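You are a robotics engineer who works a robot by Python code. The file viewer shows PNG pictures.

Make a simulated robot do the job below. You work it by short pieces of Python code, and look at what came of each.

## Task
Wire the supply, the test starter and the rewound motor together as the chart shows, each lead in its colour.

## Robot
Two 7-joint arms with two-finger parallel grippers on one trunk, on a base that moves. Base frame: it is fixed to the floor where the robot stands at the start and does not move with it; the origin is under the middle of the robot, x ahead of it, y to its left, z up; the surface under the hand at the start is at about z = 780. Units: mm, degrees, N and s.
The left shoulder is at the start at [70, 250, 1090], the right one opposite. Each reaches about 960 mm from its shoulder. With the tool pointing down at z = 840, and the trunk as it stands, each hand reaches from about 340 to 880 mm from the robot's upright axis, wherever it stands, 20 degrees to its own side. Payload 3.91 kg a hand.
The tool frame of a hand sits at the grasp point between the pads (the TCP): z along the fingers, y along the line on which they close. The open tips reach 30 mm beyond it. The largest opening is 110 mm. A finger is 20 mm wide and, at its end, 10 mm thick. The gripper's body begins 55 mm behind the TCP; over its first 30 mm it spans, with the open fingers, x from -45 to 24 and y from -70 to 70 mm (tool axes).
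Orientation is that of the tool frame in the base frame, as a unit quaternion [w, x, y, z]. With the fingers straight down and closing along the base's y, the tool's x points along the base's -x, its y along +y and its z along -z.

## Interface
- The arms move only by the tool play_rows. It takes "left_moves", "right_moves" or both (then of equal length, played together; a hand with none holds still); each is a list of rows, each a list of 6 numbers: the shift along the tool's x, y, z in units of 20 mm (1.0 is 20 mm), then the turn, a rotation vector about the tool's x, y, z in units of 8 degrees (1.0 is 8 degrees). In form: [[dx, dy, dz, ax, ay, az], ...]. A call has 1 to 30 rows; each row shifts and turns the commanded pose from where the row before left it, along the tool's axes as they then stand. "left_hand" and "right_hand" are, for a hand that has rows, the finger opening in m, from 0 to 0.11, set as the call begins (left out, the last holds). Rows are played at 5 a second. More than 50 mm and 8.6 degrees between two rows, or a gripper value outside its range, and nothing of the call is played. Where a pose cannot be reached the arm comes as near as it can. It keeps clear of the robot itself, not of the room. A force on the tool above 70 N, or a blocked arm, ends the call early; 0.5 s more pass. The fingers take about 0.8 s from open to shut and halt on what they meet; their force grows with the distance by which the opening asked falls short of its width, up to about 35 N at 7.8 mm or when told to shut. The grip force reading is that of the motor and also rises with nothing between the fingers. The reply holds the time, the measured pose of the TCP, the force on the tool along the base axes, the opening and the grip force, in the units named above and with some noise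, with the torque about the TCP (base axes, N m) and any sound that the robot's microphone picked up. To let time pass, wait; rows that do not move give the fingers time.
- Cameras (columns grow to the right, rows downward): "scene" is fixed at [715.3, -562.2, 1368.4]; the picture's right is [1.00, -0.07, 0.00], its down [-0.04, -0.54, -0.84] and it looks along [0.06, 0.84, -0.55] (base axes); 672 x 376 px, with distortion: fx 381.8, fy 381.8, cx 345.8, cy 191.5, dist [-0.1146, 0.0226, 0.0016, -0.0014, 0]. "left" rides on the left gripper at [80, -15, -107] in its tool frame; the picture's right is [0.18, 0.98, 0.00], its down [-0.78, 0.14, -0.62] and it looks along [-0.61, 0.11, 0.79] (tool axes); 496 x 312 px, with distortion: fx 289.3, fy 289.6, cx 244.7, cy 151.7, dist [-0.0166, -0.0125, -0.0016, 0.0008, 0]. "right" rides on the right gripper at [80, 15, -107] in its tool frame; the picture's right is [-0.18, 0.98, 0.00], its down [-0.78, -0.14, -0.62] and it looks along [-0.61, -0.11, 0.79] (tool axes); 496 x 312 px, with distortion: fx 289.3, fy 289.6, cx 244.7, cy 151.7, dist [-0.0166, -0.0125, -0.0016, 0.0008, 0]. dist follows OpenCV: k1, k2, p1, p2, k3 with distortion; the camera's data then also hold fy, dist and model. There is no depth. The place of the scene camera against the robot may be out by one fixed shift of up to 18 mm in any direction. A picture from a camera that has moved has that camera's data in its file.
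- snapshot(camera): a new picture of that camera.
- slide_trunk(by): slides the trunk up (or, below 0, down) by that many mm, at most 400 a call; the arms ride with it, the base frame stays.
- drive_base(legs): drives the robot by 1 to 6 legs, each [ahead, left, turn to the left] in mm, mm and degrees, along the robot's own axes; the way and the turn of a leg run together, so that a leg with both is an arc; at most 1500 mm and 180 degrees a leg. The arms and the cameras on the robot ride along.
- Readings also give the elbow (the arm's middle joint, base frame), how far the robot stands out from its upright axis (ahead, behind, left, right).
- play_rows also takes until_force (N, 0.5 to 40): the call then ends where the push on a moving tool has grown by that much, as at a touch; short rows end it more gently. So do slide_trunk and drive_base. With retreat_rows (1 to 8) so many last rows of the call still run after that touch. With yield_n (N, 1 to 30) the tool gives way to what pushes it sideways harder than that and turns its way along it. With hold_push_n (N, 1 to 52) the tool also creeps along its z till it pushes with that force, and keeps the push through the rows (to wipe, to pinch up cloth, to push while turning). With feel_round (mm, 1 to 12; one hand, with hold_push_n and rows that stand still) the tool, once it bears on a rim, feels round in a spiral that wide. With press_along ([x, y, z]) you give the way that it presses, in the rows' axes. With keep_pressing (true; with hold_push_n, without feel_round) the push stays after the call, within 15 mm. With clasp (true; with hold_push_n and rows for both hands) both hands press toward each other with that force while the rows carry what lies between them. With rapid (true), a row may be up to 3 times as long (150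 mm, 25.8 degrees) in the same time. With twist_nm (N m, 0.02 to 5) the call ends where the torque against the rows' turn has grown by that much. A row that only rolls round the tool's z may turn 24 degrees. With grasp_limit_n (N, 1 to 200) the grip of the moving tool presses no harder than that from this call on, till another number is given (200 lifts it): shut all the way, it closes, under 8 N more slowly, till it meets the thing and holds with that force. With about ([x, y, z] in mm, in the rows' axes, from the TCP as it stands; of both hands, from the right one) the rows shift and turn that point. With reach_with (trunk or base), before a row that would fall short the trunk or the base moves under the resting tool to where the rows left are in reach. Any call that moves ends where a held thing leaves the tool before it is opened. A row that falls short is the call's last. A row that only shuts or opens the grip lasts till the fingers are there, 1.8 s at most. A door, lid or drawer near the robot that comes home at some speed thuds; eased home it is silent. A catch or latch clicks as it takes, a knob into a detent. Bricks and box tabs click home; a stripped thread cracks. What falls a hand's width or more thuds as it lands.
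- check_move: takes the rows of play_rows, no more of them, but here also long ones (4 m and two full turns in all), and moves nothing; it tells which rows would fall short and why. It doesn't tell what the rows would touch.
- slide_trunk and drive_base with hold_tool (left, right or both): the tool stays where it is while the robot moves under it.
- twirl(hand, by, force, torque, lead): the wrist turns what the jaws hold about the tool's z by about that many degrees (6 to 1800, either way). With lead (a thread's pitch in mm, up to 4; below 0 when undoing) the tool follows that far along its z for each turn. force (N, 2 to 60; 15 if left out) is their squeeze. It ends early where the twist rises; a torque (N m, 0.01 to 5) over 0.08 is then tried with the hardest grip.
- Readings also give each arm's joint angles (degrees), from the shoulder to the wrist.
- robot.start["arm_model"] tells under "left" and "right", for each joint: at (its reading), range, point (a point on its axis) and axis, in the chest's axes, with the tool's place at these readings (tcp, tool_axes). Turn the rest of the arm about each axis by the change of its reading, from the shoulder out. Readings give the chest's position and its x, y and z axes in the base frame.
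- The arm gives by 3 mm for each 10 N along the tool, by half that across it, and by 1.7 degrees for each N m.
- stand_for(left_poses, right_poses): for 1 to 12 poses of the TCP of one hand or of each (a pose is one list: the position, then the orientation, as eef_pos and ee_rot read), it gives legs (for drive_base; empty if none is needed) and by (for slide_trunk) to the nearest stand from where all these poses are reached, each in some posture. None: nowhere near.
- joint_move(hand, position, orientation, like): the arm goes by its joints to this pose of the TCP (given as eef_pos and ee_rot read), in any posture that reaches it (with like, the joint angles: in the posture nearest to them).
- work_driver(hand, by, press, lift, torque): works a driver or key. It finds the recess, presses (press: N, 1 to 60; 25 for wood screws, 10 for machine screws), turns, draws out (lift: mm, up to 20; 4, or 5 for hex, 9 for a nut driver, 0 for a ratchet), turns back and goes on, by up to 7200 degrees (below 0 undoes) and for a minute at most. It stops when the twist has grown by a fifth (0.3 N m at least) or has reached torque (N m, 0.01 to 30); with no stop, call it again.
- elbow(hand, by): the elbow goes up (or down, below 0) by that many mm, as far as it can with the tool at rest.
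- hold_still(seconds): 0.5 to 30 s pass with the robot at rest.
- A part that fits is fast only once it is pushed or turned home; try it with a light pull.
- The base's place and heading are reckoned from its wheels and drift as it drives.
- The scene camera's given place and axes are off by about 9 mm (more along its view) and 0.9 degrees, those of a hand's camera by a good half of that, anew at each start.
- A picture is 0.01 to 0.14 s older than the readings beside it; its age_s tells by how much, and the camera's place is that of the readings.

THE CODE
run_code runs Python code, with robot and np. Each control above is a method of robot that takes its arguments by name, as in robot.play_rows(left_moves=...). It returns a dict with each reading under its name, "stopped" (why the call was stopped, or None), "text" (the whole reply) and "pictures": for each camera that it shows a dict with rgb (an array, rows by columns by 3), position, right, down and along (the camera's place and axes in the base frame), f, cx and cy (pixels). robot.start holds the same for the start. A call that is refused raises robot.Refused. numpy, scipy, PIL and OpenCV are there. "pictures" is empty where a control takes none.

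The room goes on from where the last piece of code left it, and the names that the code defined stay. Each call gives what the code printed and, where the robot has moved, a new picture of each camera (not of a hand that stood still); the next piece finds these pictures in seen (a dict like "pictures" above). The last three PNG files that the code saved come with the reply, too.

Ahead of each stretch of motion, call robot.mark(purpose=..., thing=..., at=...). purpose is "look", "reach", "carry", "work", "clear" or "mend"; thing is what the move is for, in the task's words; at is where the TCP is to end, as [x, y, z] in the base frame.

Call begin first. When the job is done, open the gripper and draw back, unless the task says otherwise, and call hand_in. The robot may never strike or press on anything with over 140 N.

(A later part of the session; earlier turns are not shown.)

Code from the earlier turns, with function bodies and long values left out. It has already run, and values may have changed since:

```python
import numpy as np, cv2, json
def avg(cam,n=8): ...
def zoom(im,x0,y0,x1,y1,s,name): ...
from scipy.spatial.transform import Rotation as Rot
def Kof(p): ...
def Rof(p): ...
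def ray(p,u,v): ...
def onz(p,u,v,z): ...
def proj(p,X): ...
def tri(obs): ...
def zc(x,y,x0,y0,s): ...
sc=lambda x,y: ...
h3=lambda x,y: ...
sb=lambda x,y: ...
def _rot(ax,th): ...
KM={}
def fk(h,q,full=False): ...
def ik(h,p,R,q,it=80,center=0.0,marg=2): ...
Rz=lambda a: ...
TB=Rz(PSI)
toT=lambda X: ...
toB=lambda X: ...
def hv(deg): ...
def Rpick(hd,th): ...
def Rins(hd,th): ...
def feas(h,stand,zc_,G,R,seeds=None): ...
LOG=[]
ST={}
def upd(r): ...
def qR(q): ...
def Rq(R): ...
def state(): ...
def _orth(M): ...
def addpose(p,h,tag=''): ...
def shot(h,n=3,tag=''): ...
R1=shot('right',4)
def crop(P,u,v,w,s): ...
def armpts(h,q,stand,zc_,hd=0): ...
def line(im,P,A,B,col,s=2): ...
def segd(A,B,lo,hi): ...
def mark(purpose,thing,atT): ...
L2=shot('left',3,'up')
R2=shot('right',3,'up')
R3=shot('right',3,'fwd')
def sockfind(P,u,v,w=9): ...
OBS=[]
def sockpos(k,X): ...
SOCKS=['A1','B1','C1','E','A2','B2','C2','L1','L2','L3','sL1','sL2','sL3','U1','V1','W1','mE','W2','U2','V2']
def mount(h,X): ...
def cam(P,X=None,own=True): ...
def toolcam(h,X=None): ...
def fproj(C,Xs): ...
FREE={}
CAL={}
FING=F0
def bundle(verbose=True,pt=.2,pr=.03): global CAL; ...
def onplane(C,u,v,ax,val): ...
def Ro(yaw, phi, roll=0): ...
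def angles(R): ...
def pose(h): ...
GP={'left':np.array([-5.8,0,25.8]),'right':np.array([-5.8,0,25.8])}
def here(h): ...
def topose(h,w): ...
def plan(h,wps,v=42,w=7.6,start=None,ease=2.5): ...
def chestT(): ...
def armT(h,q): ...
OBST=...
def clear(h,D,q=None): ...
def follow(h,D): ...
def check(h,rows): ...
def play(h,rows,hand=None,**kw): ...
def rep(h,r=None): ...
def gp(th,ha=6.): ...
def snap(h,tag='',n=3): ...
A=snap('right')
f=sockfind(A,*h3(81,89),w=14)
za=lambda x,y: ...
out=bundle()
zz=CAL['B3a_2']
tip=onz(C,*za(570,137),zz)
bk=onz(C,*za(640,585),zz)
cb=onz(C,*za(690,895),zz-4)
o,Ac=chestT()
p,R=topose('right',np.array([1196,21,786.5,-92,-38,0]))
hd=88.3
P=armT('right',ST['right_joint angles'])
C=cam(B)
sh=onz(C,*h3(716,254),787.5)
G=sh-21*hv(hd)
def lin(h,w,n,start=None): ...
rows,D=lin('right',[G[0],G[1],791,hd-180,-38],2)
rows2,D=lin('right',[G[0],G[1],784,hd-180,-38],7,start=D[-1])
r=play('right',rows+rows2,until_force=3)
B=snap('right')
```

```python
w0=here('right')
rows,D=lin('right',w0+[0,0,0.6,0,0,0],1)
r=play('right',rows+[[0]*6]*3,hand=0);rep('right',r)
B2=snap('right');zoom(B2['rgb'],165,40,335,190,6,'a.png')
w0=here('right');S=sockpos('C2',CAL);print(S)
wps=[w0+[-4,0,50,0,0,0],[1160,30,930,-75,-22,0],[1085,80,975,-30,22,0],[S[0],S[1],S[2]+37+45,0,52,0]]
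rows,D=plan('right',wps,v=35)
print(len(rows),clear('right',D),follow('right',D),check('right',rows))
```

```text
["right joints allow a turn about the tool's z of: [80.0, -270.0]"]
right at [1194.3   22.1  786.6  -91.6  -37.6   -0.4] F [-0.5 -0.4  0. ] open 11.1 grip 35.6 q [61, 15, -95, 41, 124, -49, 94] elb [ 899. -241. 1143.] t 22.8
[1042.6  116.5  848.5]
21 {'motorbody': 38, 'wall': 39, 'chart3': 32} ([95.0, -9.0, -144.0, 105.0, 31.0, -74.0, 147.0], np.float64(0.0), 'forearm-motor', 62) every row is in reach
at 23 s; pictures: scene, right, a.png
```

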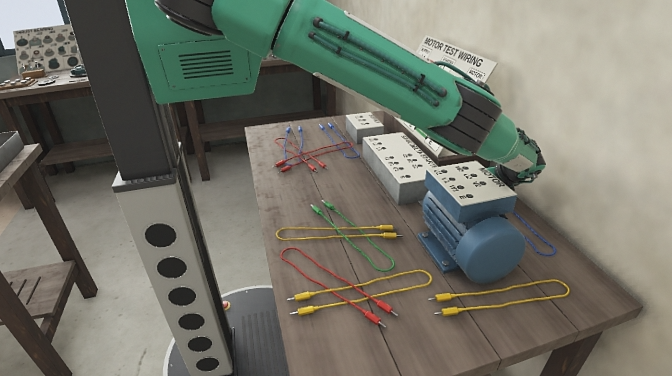

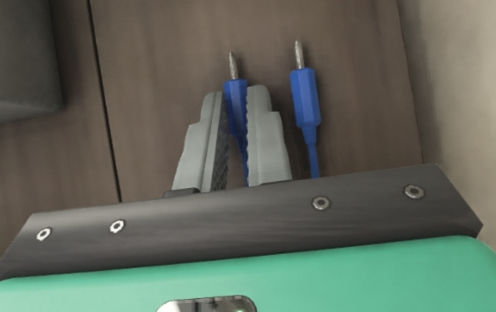

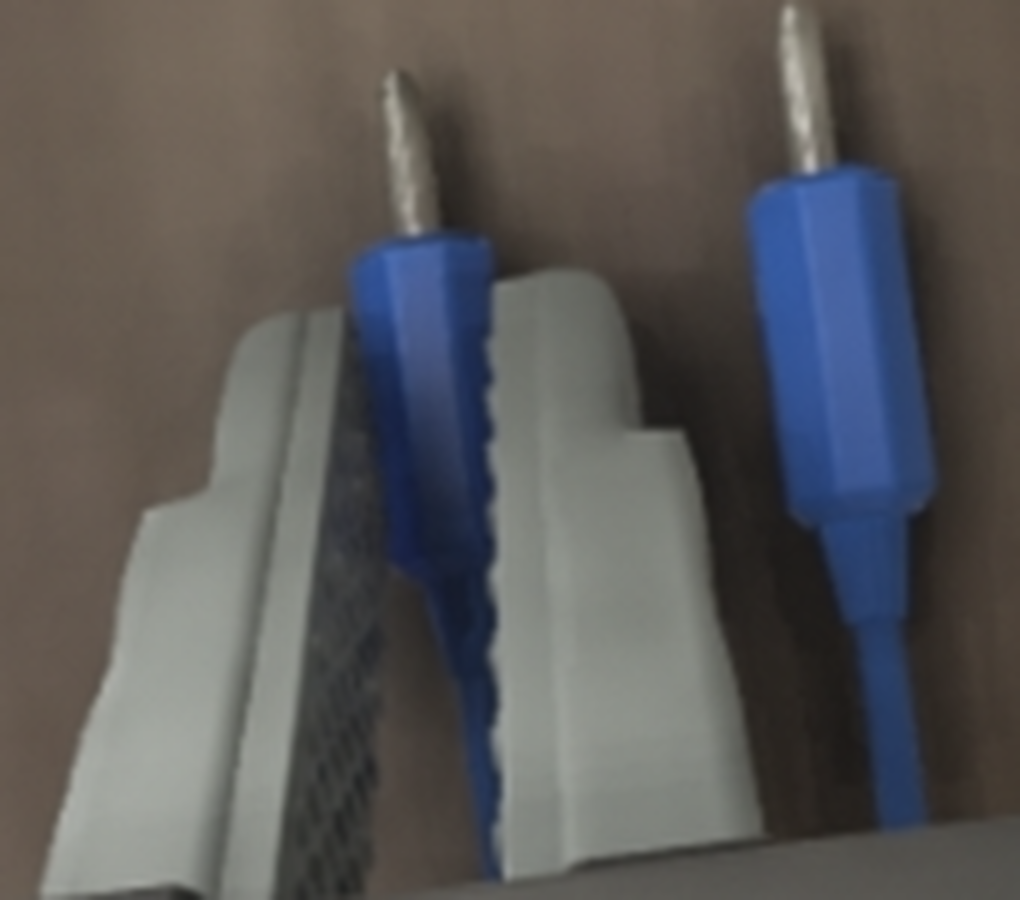

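```python
def inhand(P,tipuv,z=786.5):
    C=cam(P);X=onz(C,*tipuv,z);R=TB.T@P['tR'];o=toT(P['tp']);return R.T@(X-o)
zb=lambda x,y: zc(x,y,165,40,6)
TIP={};TIP['right']=inhand(B2,zb(397,70));print(TIP,inhand(B2,zb(421,247)),GP['right']+37*np.array([np.cos(np.radians(38)),0,np.sin(np.radians(38))]))
wps=[w0+[-4,0,50,0,0,0],[1160,30,930,-72,-22,0],[1085,80,970,-20,22,0],[S[0],S[1],S[2]+37+45,18,52.4,0]]
rows,D=plan('right',wps,v=35)
print(len(rows),clear('right',D),follow('right',D),check('right',rows))
mark('carry','blue lead to starter C2',topose('right',D[-1])[0])
r=play('right',rows);rep('right',r)
A=snap('right');zoom(A['rgb'],0,0,496,240,3,'a.png')
```

```text
{'right': array([23.,  0., 48.])} [10.2  0.  38.2] [22.9  0.  48.1]
23 {'motorbody': 38, 'wall': 39, 'chart3': 34} ([93.0, 1.0, -142.0, 110.0, 11.0, -66.0, 135.0], np.float64(0.0), 'forearm-motor', 62) every row is in reach
   ["right joints allow a turn about the tool's z of: [160.0, -310.0]"]
right at [1045.9  115.9  929.7   17.7   52.2   -0.1] F [-1.3 -0.1  0.2] open 11.1 grip 34.8 q [81, 14, -127, 110, 7, -70, 116] elb [ 942. -238. 1262.] t 28.6
at 29 s; pictures: scene, right, a.png
```

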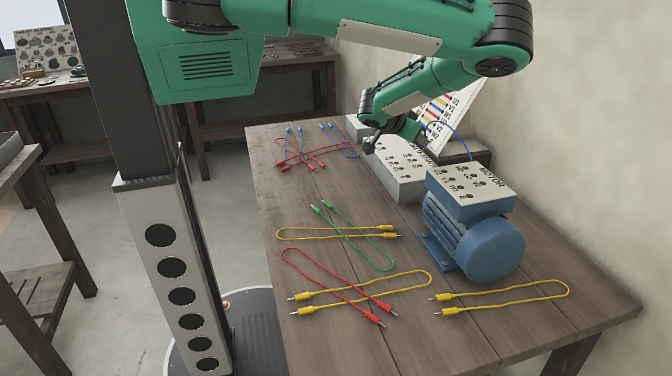

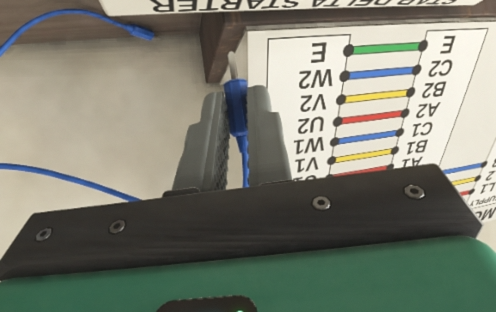

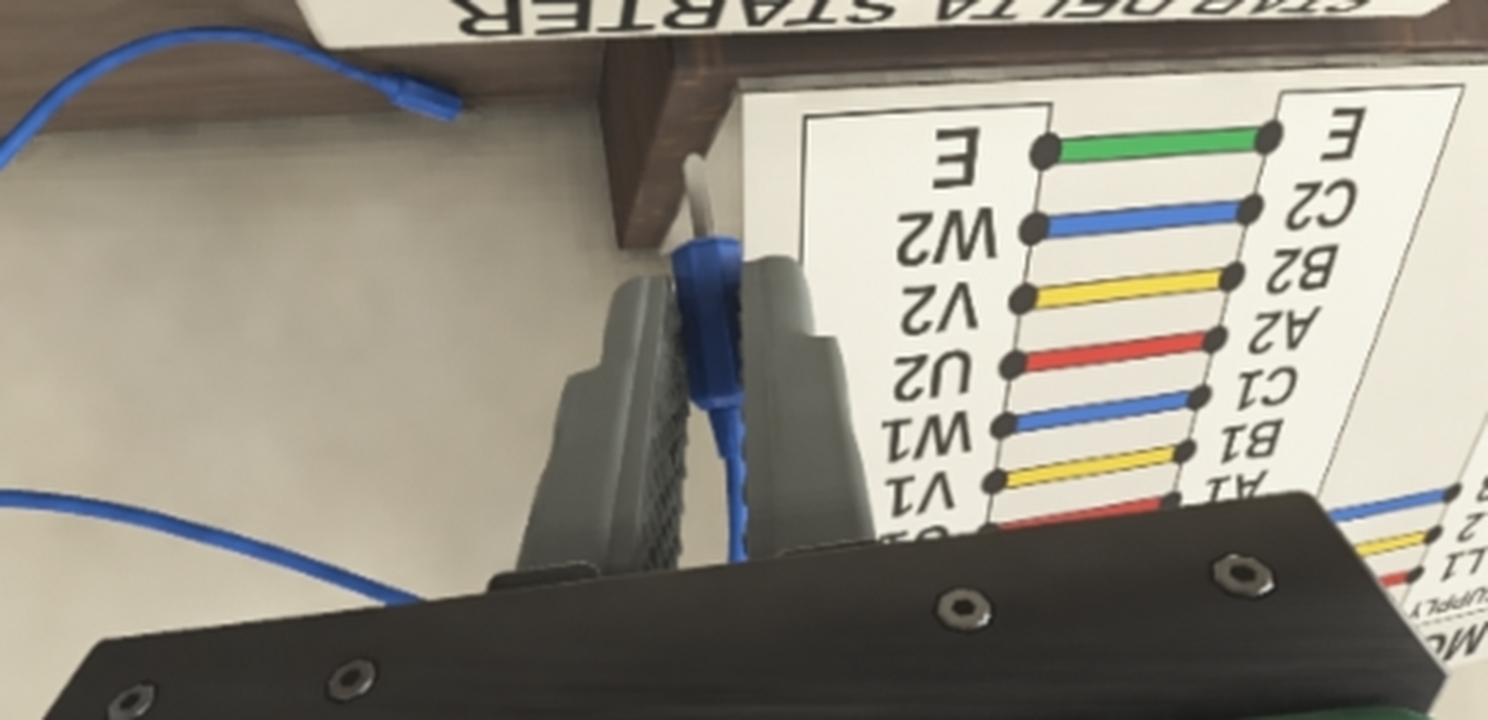

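```python
def tipT(h):
    p,R=pose(h);return p+R@TIP[h]
def wtip(h,X,yaw,phi,roll=0):
    R=Ro(yaw,phi,roll);return np.r_[np.array(X)-R@(TIP[h]-GP[h]),yaw,phi,roll]
rows,D=plan('right',[wtip('right',S+[0,0,12],18,52.4)],v=20,ease=1.5)
r=play('right',rows);rep('right',r);print(tipT('right'))
A=snap('right');zoom(A['rgb'],100,0,400,150,5,'a.png')
C=cam(A);print({k:fproj(C,sockpos(k,CAL))[0] for k in('C2','B2','A2')},fproj(C,tipT('right')))
```

```text
["right joints allow a turn about the tool's z of: [160.0, -310.0]"]
right at [1041.4  115.2  898.5   17.7   52.8    0. ] F [-1.2 -0.3  0.4] open 11.1 grip 34.9 q [74, 15, -125, 106, 1, -69, 114] elb [ 929. -246. 1221.] t 29.7
[1041.8  115.3  861.4]
{'C2': array([229.4,  28.1]), 'B2': array([287.9,  25.1]), 'A2': array([341.4,  22.6])} [[230.8  51.3]]
at 30 s; pictures: scene, right, a.png
```

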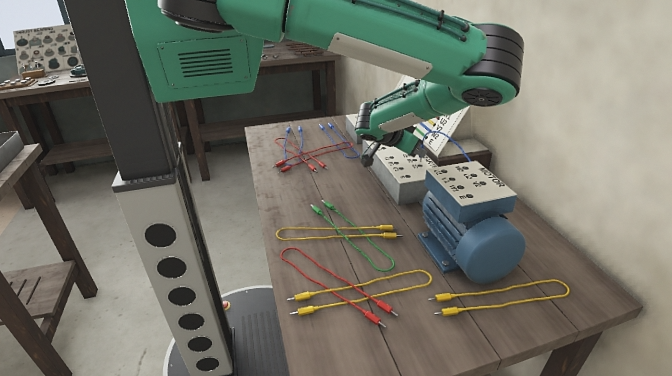

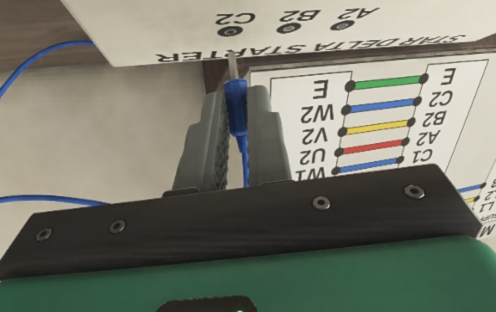

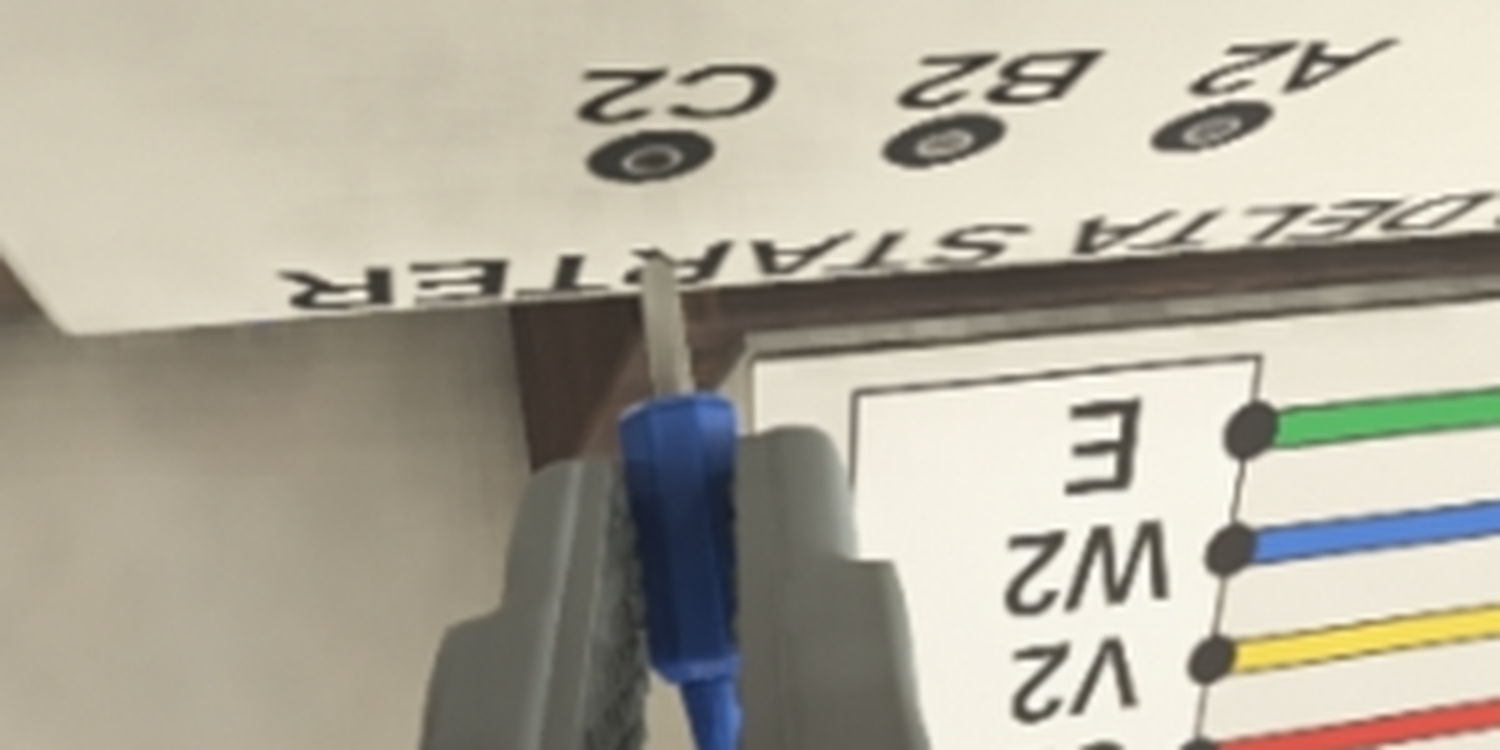

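```python
def rect(C,S,half=16,res=.25):
    g=np.arange(-half,half+1e-6,res);PP,QQ=np.meshgrid(g,g,indexing='ij');X=np.c_[PP.ravel()+S[0],QQ.ravel()+S[1],np.full(PP.size,S[2])]
    uv=fproj(C,X).astype(np.float32);n=len(g)
    return cv2.remap(C['rgb'],uv[:,0].reshape(n,n),uv[:,1].reshape(n,n),cv2.INTER_CUBIC,borderMode=cv2.BORDER_REPLICATE),g
_g=np.arange(-9.5,9.51,.25);_r=np.hypot(*np.meshgrid(_g,_g))
TM=cv2.GaussianBlur(np.where(_r<7.3,0.,1.).astype(np.float32),(0,0),2.5);TMASK=((_r<9.3)&(_r>4.2)).astype(np.float32)
def findsock(C,S,rng=7):
    if np.dot(S-C['position'],C['along'])<40:return None
    uv=fproj(C,S)[0]
    if not(4<uv[0]<491 and 3<uv[1]<240):return None
    im,g=rect(C,S,9.5+rng);gr=im.astype(np.float32).max(2)
    m=np.nan_to_num(cv2.matchTemplate(gr,TM,cv2.TM_CCOEFF_NORMED,mask=TMASK),nan=-1,posinf=-1,neginf=-1);i,j=np.unravel_index(m.argmax(),m.shape)
    if not(0<i<m.shape[0]-1 and 0<j<m.shape[1]-1):return None
    di=.5*(m[i-1,j]-m[i+1,j])/(m[i-1,j]-2*m[i,j]+m[i+1,j]);dj=.5*(m[i,j-1]-m[i,j+1])/(m[i,j-1]-2*m[i,j]+m[i,j+1])
    d=np.array([(i+di)*.25-rng,(j+dj)*.25-rng,0]);return fproj(C,S+d)[0],float(m[i,j]),d
USED=set()
def seesocks(P,thr=.86,rng=7,add=True):
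    C=cam(P);res={}
    for k in SOCKS:
        if k in USED:continue
        f=findsock(C,sockpos(k,CAL),rng)
        if f and f[1]>.7:print(' ',k,np.round(f[0],2).tolist(),round(f[1],2),f[2][:2],end=';')
        if f and f[1]>thr:res[k]=f[0]
    print()
    if add:
        OBS[:]=[o for o in OBS if not(o[0]==P['id'] and o[1] in SOCKS)]+[(P['id'],k,v) for k,v in res.items()]
    return res
_=seesocks(R1,add=False);_=seesocks(A)
out=bundle(pt=.5,pr=.12);i=A['id'];print([round(CAL[f'p{i}{a}{j}'],2) for a in'tr' for j in range(3)])
def toolnow(P):
    i=P['id'];o=toT(P['tp'])+np.array([CAL.get(f'p{i}t{j}',0) for j in range(3)]);R=Rot.from_rotvec(np.radians([CAL.get(f'p{i}r{j}',0) for j in range(3)])).as_matrix()@TB.T@P['tR'];return o,R
TIP['right']=inhand(B2,zb(397,70))
o,R=toolnow(A);print('sock-tip',sockpos('C2',CAL)-(o+R@TIP['right']),sockpos('C2',CAL),fproj(toolcam('right'),TIP['right']),zc(656,258,100,0,5))
```

```text
A1 [342.92, 9.83] 0.97 [-0.1 -0.1];  B1 [317.05, 14.6] 0.97 [ 0.  -0.1];  C1 [291.6, 19.31] 0.97 [ 0.  -0.2];  E [259.32, 25.51] 0.96 [0.3 0. ];  A2 [341.91, 51.83] 0.97 [-0. -0.];  B2 [318.12, 56.02] 0.97 [ 0.2 -0.1];  C2 [294.72, 60.11] 0.97 [ 0.3 -0.1];  U1 [119.55, 80.56] 0.97 [ 0.1 -0.2];  V1 [92.54, 85.63] 0.97 [ 0.2 -0.1];  W1 [66.36, 90.51] 0.96 [0.1 0.1];  mE [41.1, 95.41] 0.96 [ 0.2 -0.1];  V2 [88.72, 127.38] 0.96 [ 0.1 -0.1];
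  A2 [341.78, 25.06] 0.97 [3.6 2.4];  B2 [288.2, 27.82] 0.98 [3.8 1.6];  C2 [229.66, 31.03] 0.98 [3.9 0.7];
leftt0=2.81±0.53 leftr0=-0.14±0.13 leftt1=7.40±0.46 leftr1=0.06±0.18 leftt2=-0.43±0.84 leftr2=0.02±0.11 rightt0=-3.25±0.42 rightr0=-0.08±0.10 rightt1=1.28±0.36 rightr1=-0.71±0.12 rightt2=-1.25±0.81 rightr2=-0.61±0.10 stp=986.07±0.77 stq=150.29±0.57 stz=849.43±0.57 sta=0.11±0.22 mop=988.55±1.39 moq=-128.59±0.89 moz=954.70±1.60 moa=0.18±0.25 sup=1010.67±1.88 suq=505.21±0.74 suz=840.14±1.81 sua=0.01±0.36 s=34.04±0.08 stE=44.03±0.33 stR=57.00±0.20 stL=132.49±0.33 moR=52.95±0.25 moE=33.88±0.31 fw=9.70±0.08 fz=29.99±0.65 fo=0.89±0.15 e1p=2.93±1.12 e1q=-0.64±0.95 e1a=0.28±0.21
{2: 0.05, 3: 0.08, 4: 0.1, 5: 0.05, 7: 0.23, 8: 0.06, 13: 0.04, 'left': 0.36, 'right': 0.34}
[np.float64(0.16), np.float64(-0.15), np.float64(-0.34), np.float64(0.0), np.float64(-0.0), np.float64(-0.04)]
sock-tip [  1.1   1.2 -11.5] [1043.1  116.4  849.4] [[230.8  51.3]] (230.8, 51.2)
at 30 s; pictures: none, as the robot has not moved
```

```python
def relrows(h,steps,R=None):
    R=pose(h)[1] if R is None else R
    return [[float(x) for x in np.r_[R.T@np.array(s,float)/20,0,0,0]] for s in steps]
d=sockpos('C2',CAL)-(o+R@TIP['right']);z0=tipT('right')
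st=[[d[0]*.6,d[1]*.6,-4.5],[d[0]*.4,d[1]*.4,d[2]+4.5+3]]+[[0,0,-2.]]*11
mark('work','blue lead into starter C2',pose('right')[0]+d+[0,0,-16])
r=play('right',relrows('right',st),until_force=9);rep('right',r);print(tipT('right')-z0-d,np.array(ST['right_ft_torque'])@TB*1000)
A2=snap('right');zoom(A2['rgb'],130,0,360,150,6,'a.png')
```

```text
["right joints allow a turn about the tool's z of: [160.0, -310.0]", "stopped in row 12 (right hand): the force on the tool changed by as much as was asked; the commanded pose now lies on the row's line, as far along as the tool got"]
right at [1041.7  117.2  874.4   18.    53.     0.4] F [-1.1  0.7 -1.8] open 11.1 grip 35.0 q [71, 14, -125, 103, -1, -68, 114] elb [ 920. -243. 1202.] t 32.6
[ -0.8   1.1 -12.6] [ 85.1 115.1  40. ]
at 33 s; pictures: scene, right, a.png
```

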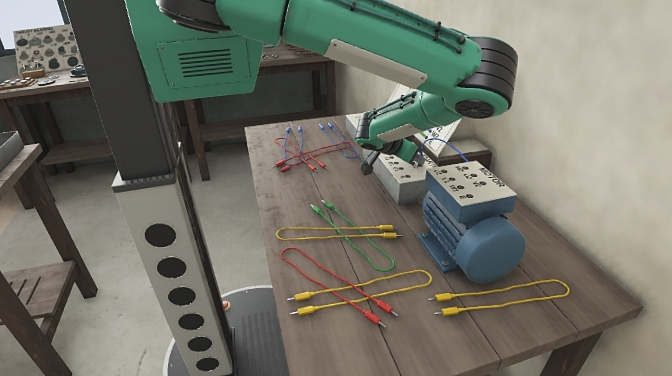

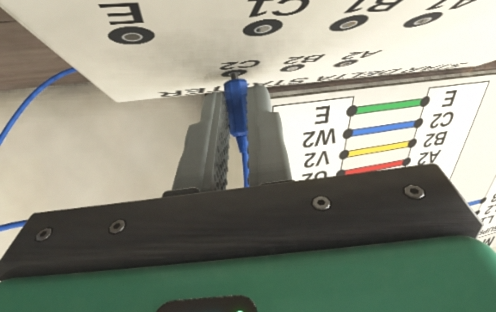

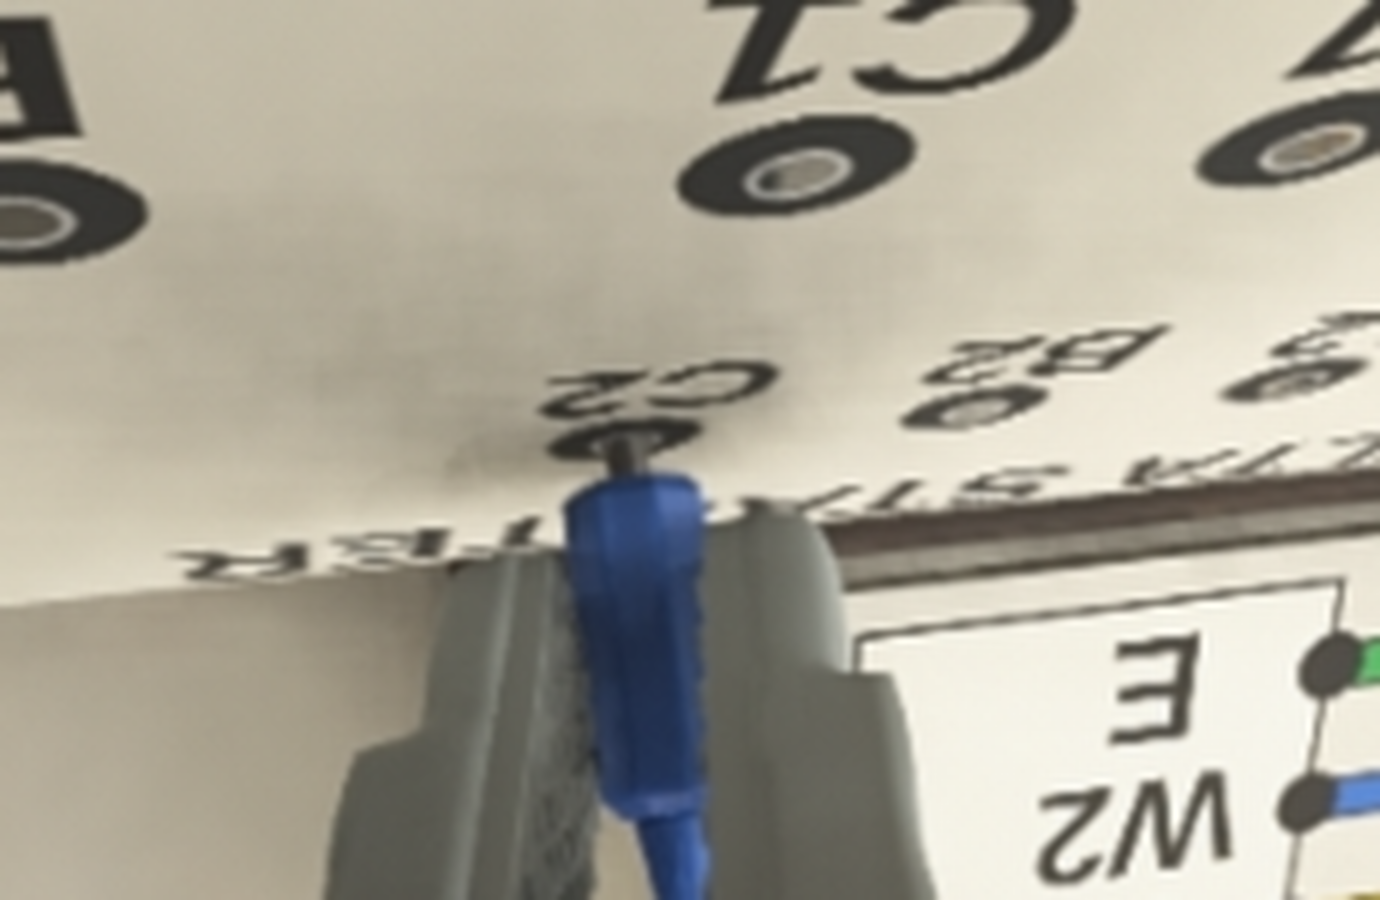

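```python
r=play('right',relrows('right',[[0,0,-2.]]*5+[[0,0,0]]*2),until_force=24);rep('right',r);print(tipT('right')-z0-d)
A3=snap('right');zoom(A3['rgb'],130,0,360,150,6,'a.png')
S2=avg('scene',3);zoom(S2['rgb'],340,60,600,290,4,'b.png')
```

```text
["right joints allow a turn about the tool's z of: [160.0, -310.0]", 'heard: snap']
right at [1042.5  117.5  871.1   18.2   53.2    0.1] F [-2.2  0.8 11.4] open 11.1 grip 35.1 q [70, 14, -125, 102, -2, -67, 114] elb [ 922. -241. 1196.] t 38.1
[  0.1   1.3 -15.9]
at 40 s; pictures: scene, right, a.png, b.png
```

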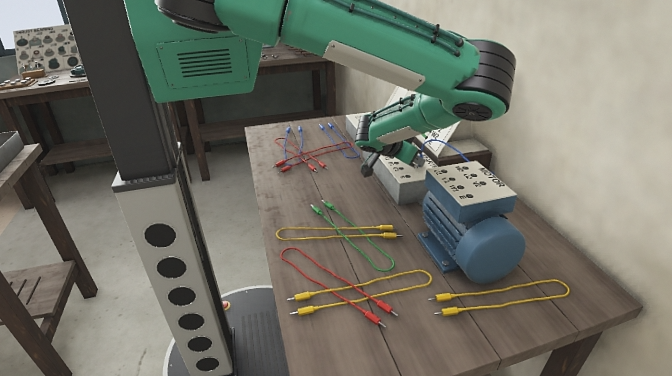

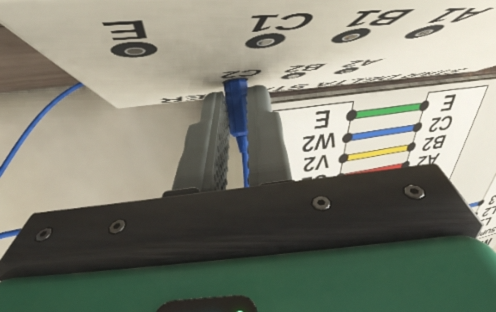

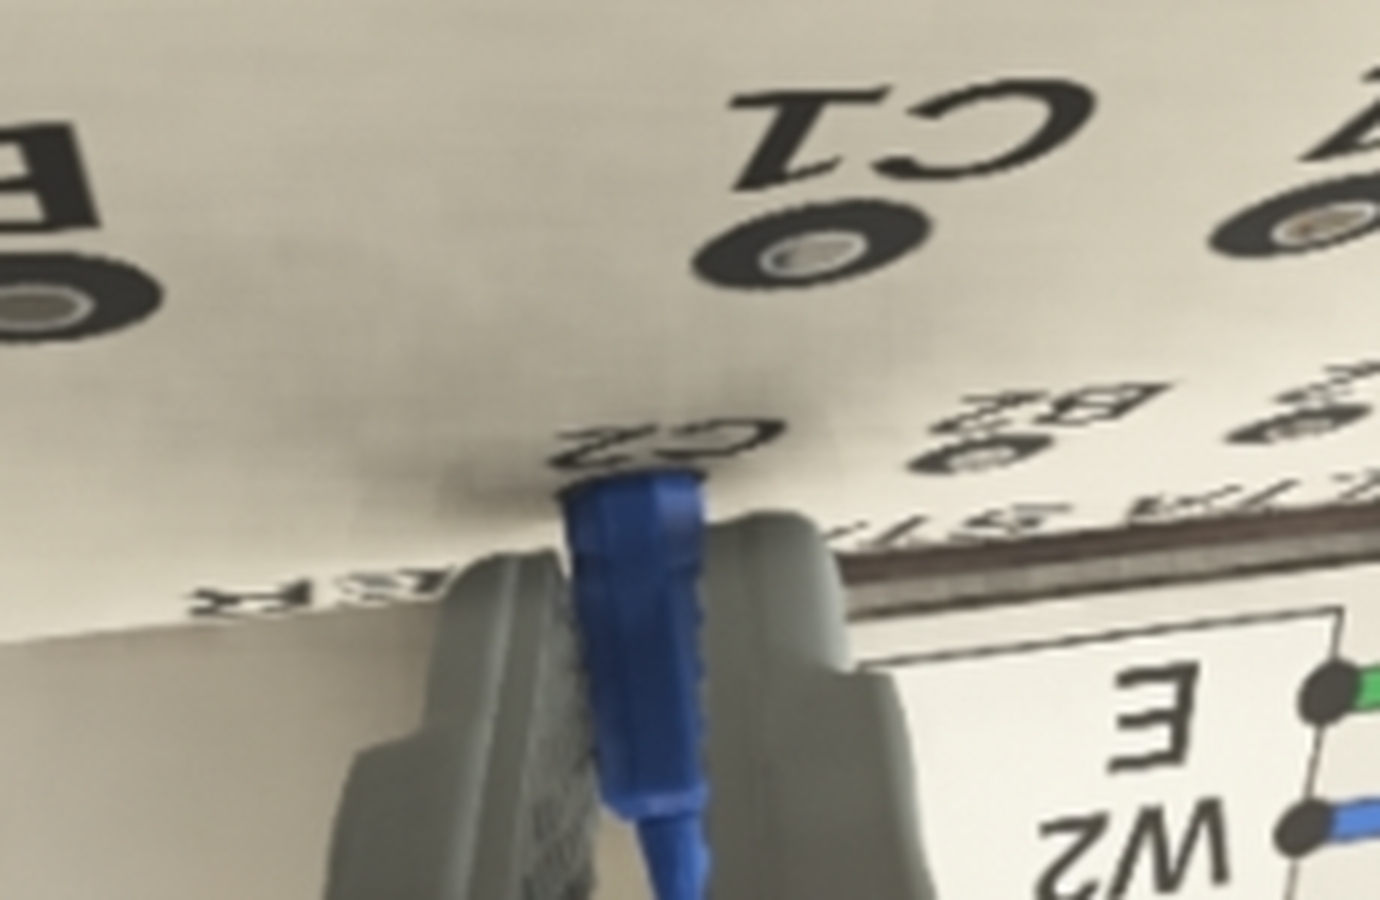

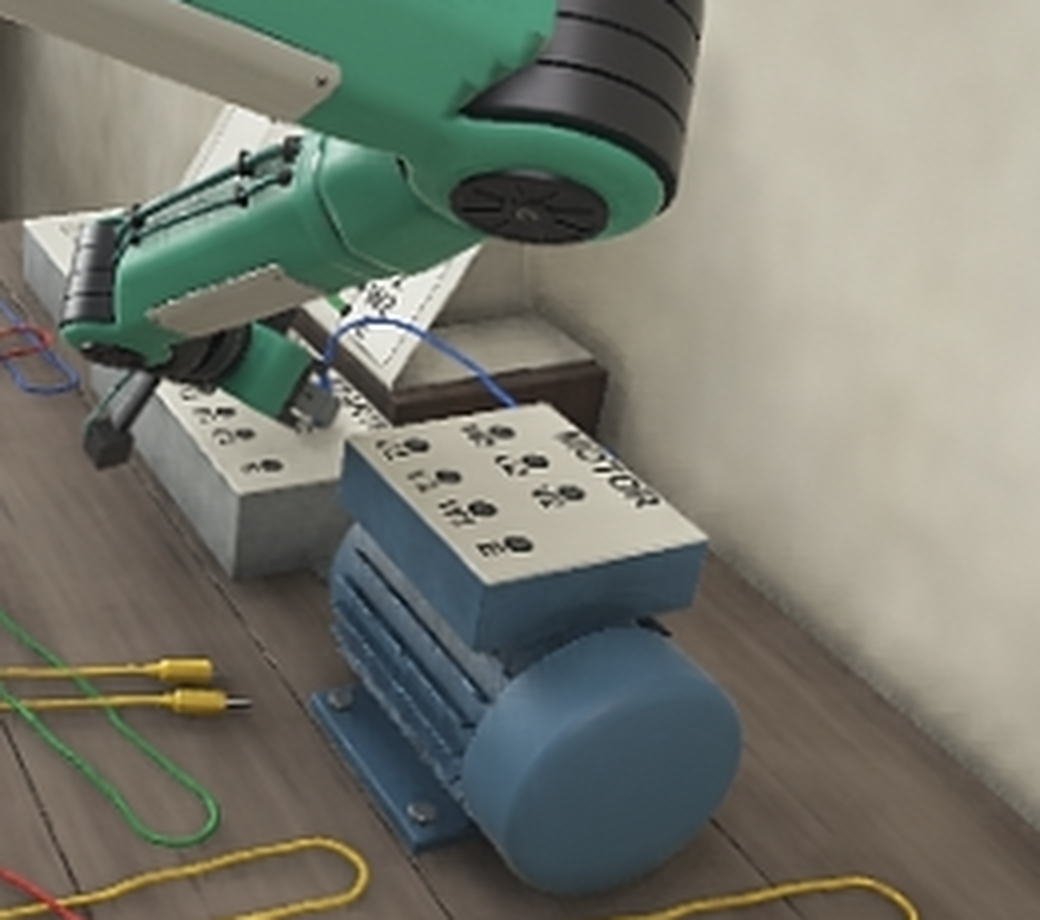

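```python
USED.add('C2')
_=seesocks(A3,rng=6);out=bundle(pt=.5,pr=.12);TIP['right']=inhand(B2,zb(397,70))
o,R=toolnow(A3);print('tip-sock',(o+R@TIP['right'])-sockpos('C2',CAL))
P=LOG[12];C=cam(P)
for xy in [(392,88),(458,108),(225,36),(100,70),(10,158)]:print(onz(C,*h3(*xy),786.5),onz(C,*h3(*xy),782))
zoom(P['rgb'],100,0,200,60,10,'a.png')
```

```text
A1 [423.29, 31.55] 0.95 [0.5 1.6];  B1 [349.91, 35.68] 0.96 [0.7 1.9];  C1 [264.57, 40.97] 0.97 [0.8 2. ];  E [134.26, 49.74] 0.97 [1.1 1.7];  A2 [345.83, 70.31] 0.89 [0.8 1.6];  B2 [292.72, 75.28] 0.89 [1.4 1.8];
leftt0=2.94±0.51 leftr0=-0.16±0.12 leftt1=7.35±0.45 leftr1=0.02±0.18 leftt2=-0.30±0.82 leftr2=0.02±0.11 rightt0=-3.19±0.37 rightr0=-0.15±0.10 rightt1=1.20±0.35 rightr1=-0.72±0.09 rightt2=-1.23±0.78 rightr2=-0.55±0.09 stp=986.24±0.69 stq=151.26±0.41 stz=849.47±0.49 sta=-0.12±0.16 mop=987.69±1.22 moq=-127.81±0.83 moz=954.24±1.56 moa=-0.06±0.21 sup=1012.15±1.57 suq=505.96±0.64 suz=840.07±1.78 sua=-0.17±0.34 s=34.05±0.08 stE=43.91±0.15 stR=57.03±0.17 stL=132.40±0.32 moR=52.98±0.24 moE=33.87±0.30 fw=9.71±0.08 fz=30.13±0.64 fo=0.92±0.15 e1p=2.95±1.02 e1q=-0.00±0.89 e1a=0.11±0.16
{2: 0.04, 3: 0.07, 4: 0.1, 5: 0.04, 7: 0.19, 8: 0.09, 13: 0.09, 15: 0.05, 'left': 0.35, 'right': 0.39}
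tip-sock [ -0.3   0.1 -15.9]
[1251.7   41.5  786.5] [1261.9   40.3  782. ]
[1274.3   64.6  786.5] [1285.1   64.1  782. ]
[1205.    -4.3  786.5] [1213.9   -6.8  782. ]
[1224.   -51.7  786.5] [1233.3  -55.5  782. ]
[1295.9 -119.6  786.5] [1307.3 -125.4  782. ]
at 40 s; pictures: a.png
```

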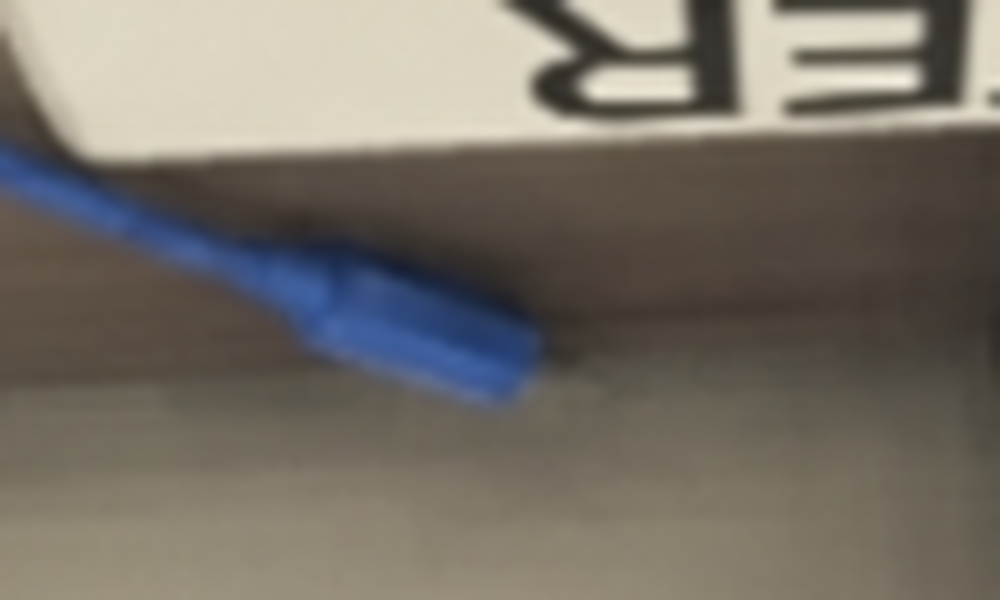

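```python
def release(h,then,v=42,dry=False,back=45,op=26,purpose='reach',thing='',push=3.5):
    w=here(h);R=Ro(*w[3:]);w1=w+[0,0,push,0,0,0]
    r0,_=lin(h,w1,1,start=w)
    w2=w1+np.r_[-back*R[:,2],0,0,0]
    rows,D=plan(h,[w2]+then,v=v,start=w1)
    print(len(rows),clear(h,D),follow(h,D),check(h,rows))
    if dry:return
    k=int(np.argmax(np.linalg.norm(D[:,:3]-w1[:3],axis=1)>back*.95))
    mark('clear',thing[0],topose(h,D[k])[0]) if False else None
    mark('clear',thing[0],topose(h,w1)[0])
    r=play(h,r0+[[0]*6],hand=op)
    if r['stopped'] or ST[h+'_opening']<op-4: rep(h,r);return r
    mark(purpose,thing[1],topose(h,D[-1])[0])
    r=play(h,rows);rep(h,r);return r
release('right',[[990,85,1000,5,35],[1120,35,1085,-60,0],[1235,35,985,-130,-36]],dry=True)
```

```text
27 {'motorbody': 39, 'wall': 12} ([56.0, 23.0, -60.0, 76.0, 61.0, -60.0, 170.0], np.float64(7.4), 'forearm-motor', 124) every row is in reach
at 44 s; pictures: scene
```

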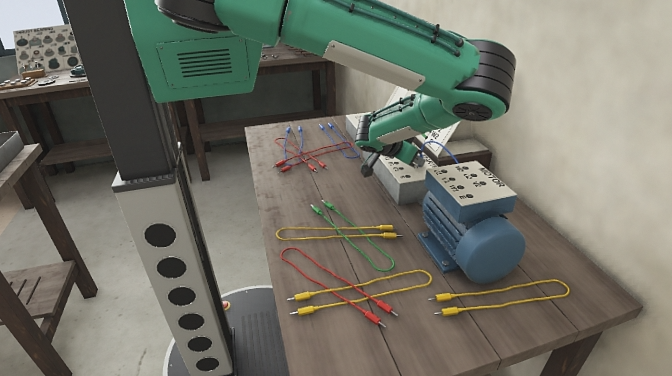

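```python
def postures(h,w,j3s=(-50,-70,-90,-110,-130),seed=None):
    o,Ac=chestT();p,R=topose(h,np.r_[w,np.zeros(6-len(w))]);k=KM[h];lo,hi=k['lo'].copy(),k['hi'].copy()
    for j3 in j3s:
        k['lo'][2]=j3-2.01;k['hi'][2]=j3+2.01;k['lo'][6]=-400;k['hi'][6]=400
        s=np.array(seed or [60,15,j3,45,70,-50,130.]);s[2]=j3
        q,e=ik(h,Ac.T@(p-o),Ac.T@R,s,it=100);k['lo'][:]=lo;k['hi'][:]=hi;P=armT(h,q)
        print('  ',q.round(0),round(e,1),P[3].round(0),int(segd(P[3],P[5],*map(np.array,OBST['motor']))))
for yaw,ph in [(-135,-38),(-125,-38),(-135,-45),(-135,-32)]:
    w=np.array([1259,49,786.3,yaw,ph,0]);print(yaw,ph,clear('right',[w]));postures('right',w,(-70,-95,-120))
```

```text
-135 -38 {'motor': 30, 'motorbody': 34, 'wall': 0}
   [ 51.  10. -70.  44.  69. -34. 158.] 0.1 [ 868. -210. 1096.] 38
   [ 60.  11. -95.  44.  89. -24. 162.] 0.1 [ 898. -217. 1141.] 50
   [  68.    9. -120.   44.  118.  -15.  155.] 0.2 [ 923. -202. 1186.] 60
-125 -38 {'wall': 0}
   [ 52.   9. -70.  38.  84. -37. 135.] 0.1 [ 877. -200. 1105.] 46
   [ 60.  10. -95.  38. 109. -29. 133.] 0.2 [ 901. -206. 1143.] 58
   [  68.    7. -120.   38.  143.  -22.  122.] 0.2 [ 922. -193. 1181.] 68
-135 -45 {'motor': 7, 'motorbody': 19, 'wall': 7, 'table': 35}
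   [ 49.  12. -70.  46.  75. -26. 152.] 0.1 [ 857. -224. 1086.] 19
   [ 58.  14. -95.  46.  95. -16. 155.] 0.1 [ 889. -232. 1132.] 30
   [  67.   11. -120.   46.  140.   -7.  133.] 0.3 [ 917. -216. 1179.] 41
-135 -32 {'wall': 0, 'chart1': 38, 'chart2': 37}
   [ 53.   8. -70.  40.  67. -40. 160.] 0.1 [ 878. -193. 1105.] 53
   [ 61.   9. -95.  40.  87. -31. 163.] 0.1 [ 904. -200. 1147.] 66
   [  69.    6. -120.   40.  114.  -22.  159.] 0.2 [ 926. -185. 1189.] 76
at 44 s; pictures: none, as the robot has not moved
```

```python
HP=np.array([(x,y,z) for x in(-45,24) for y in(-54,0,54) for z in(-55,-85)]+[(x,y,z) for x in(-50,35) for y in(-54,0,54) for z in(-110,)]+[(80+a,b,-107+c) for a in(-16,20) for b in(-32,32) for c in(-24,16)]+[(45*np.cos(a),45*np.sin(a),z) for a in np.arange(0,6.28,.785) for z in(-140,-190,-230)],float)
r=release('right',[[990,85,1000,5,35],[1120,35,1085,-55,0],[1222,32,985,-118,-36]],thing=('blue lead at starter C2','blue lead, second plug'))
A=snap('right');zoom(A['rgb'],0,0,496,240,3,'a.png')
```

```text
26 {'motorbody': 41, 'wall': 30} ([66.0, 27.0, -77.0, 74.0, 82.0, -52.0, 158.0], np.float64(0.0), 'forearm-motor', 124) every row is in reach
   ["right joints allow a turn about the tool's z of: [10.0, -330.0]"]
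right at [1222.4   30.6  977.  -117.9  -36.    -0.2] F [-0.2 -0.4  0.7] open 26.5 grip 0.0 q [65, 28, -77, 75, 81, -51, 158] elb [ 891. -328. 1192.] t 52.0
at 52 s; pictures: scene, right, a.png
```

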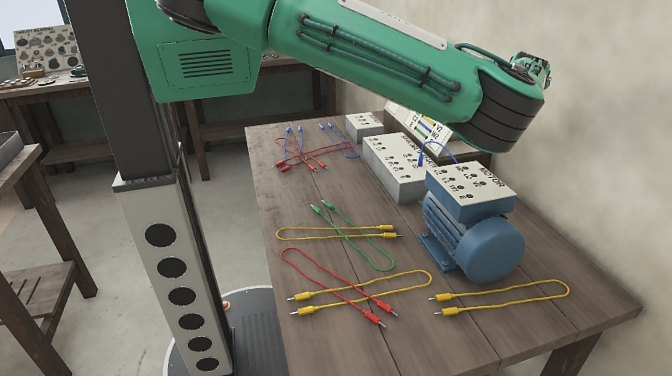

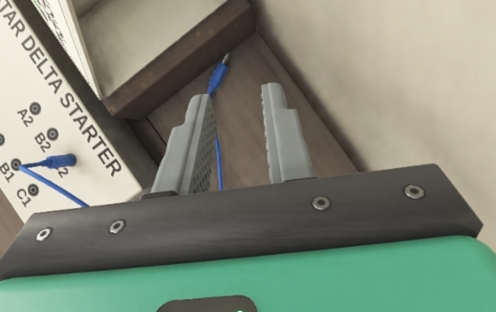

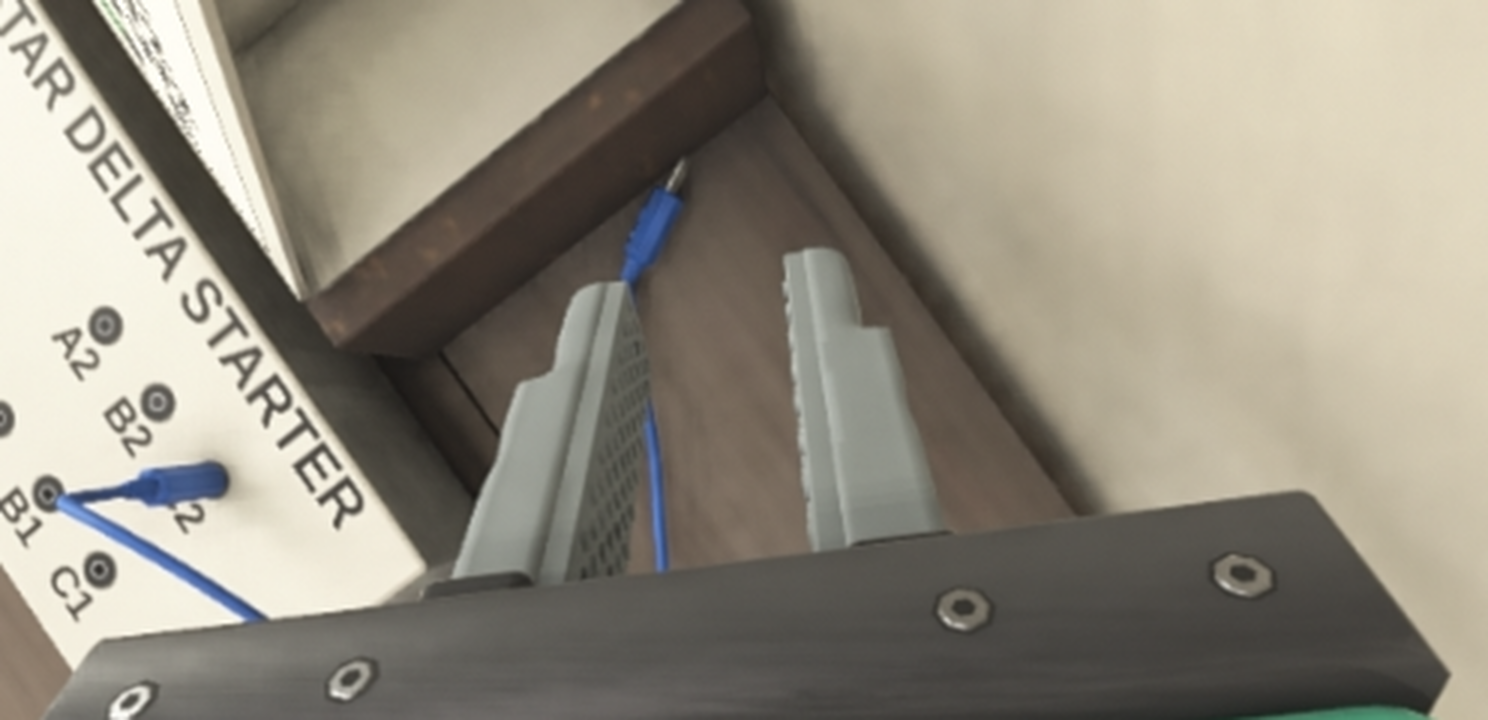

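```python
_=seesocks(A);out=bundle(False,pt=.5,pr=.12);C=cam(A)
for nm,xy,z in [('tip',(683,160),786.5),('sh',(669,193),786.5),('bk',(639,257),786.5),('rel',(628,280),786),('c1',(650,420),782),('c2',(663,568),782),('blk',(768,92),780),('blk',(442,352),780),('blktop',(750,14),860),('blktop',(335,345),860),('wall',(1085,515),780)]:print(nm,onz(C,*h3(*xy),z))
print(tri([(C,*h3(335,345)),(cam(R2),*h3(857,122))]),tri([(C,*h3(750,14)),(cam(R2),*h3(878,340))]))
S3=avg('scene',3);zoom(S3['rgb'],380,100,560,230,6,'a.png');zoom(A['rgb'],180,35,280,115,10,'b.png')
```

```text
B1 [15.62, 164.15] 0.88 [0.2 1.7];  C1 [32.84, 189.56] 0.96 [0.2 1.7];  A2 [34.73, 108.15] 0.97 [-0.   1.3];  B2 [52.13, 133.8] 0.97 [-0.1  1.6];
tip [1245.   124.3  786.5]
sh [1232.9  117.3  786.5]
bk [1208.2  104.2  786.5]
rel [1199.1   99.6  786. ]
c1 [1172.4   49.2  782. ]
c2 [1140.6   -3.5  782. ]
blk [1288.3  127.2  780. ]
blk [1116.5  124.8  780. ]
blktop [1285.   123.9  860. ]
blktop [1114.   123.2  860. ]
wall [1292.   -83.6  780. ]
(array([1102.1,  130.9,  834.1]), [np.float64(2.817011210860533), np.float64(2.8170112108605045)]) (array([1286.7,  127.4,  851. ]), [np.float64(0.17222179038901084), np.float64(0.17222179038914226)])
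at 52 s; pictures: a.png, b.png
```

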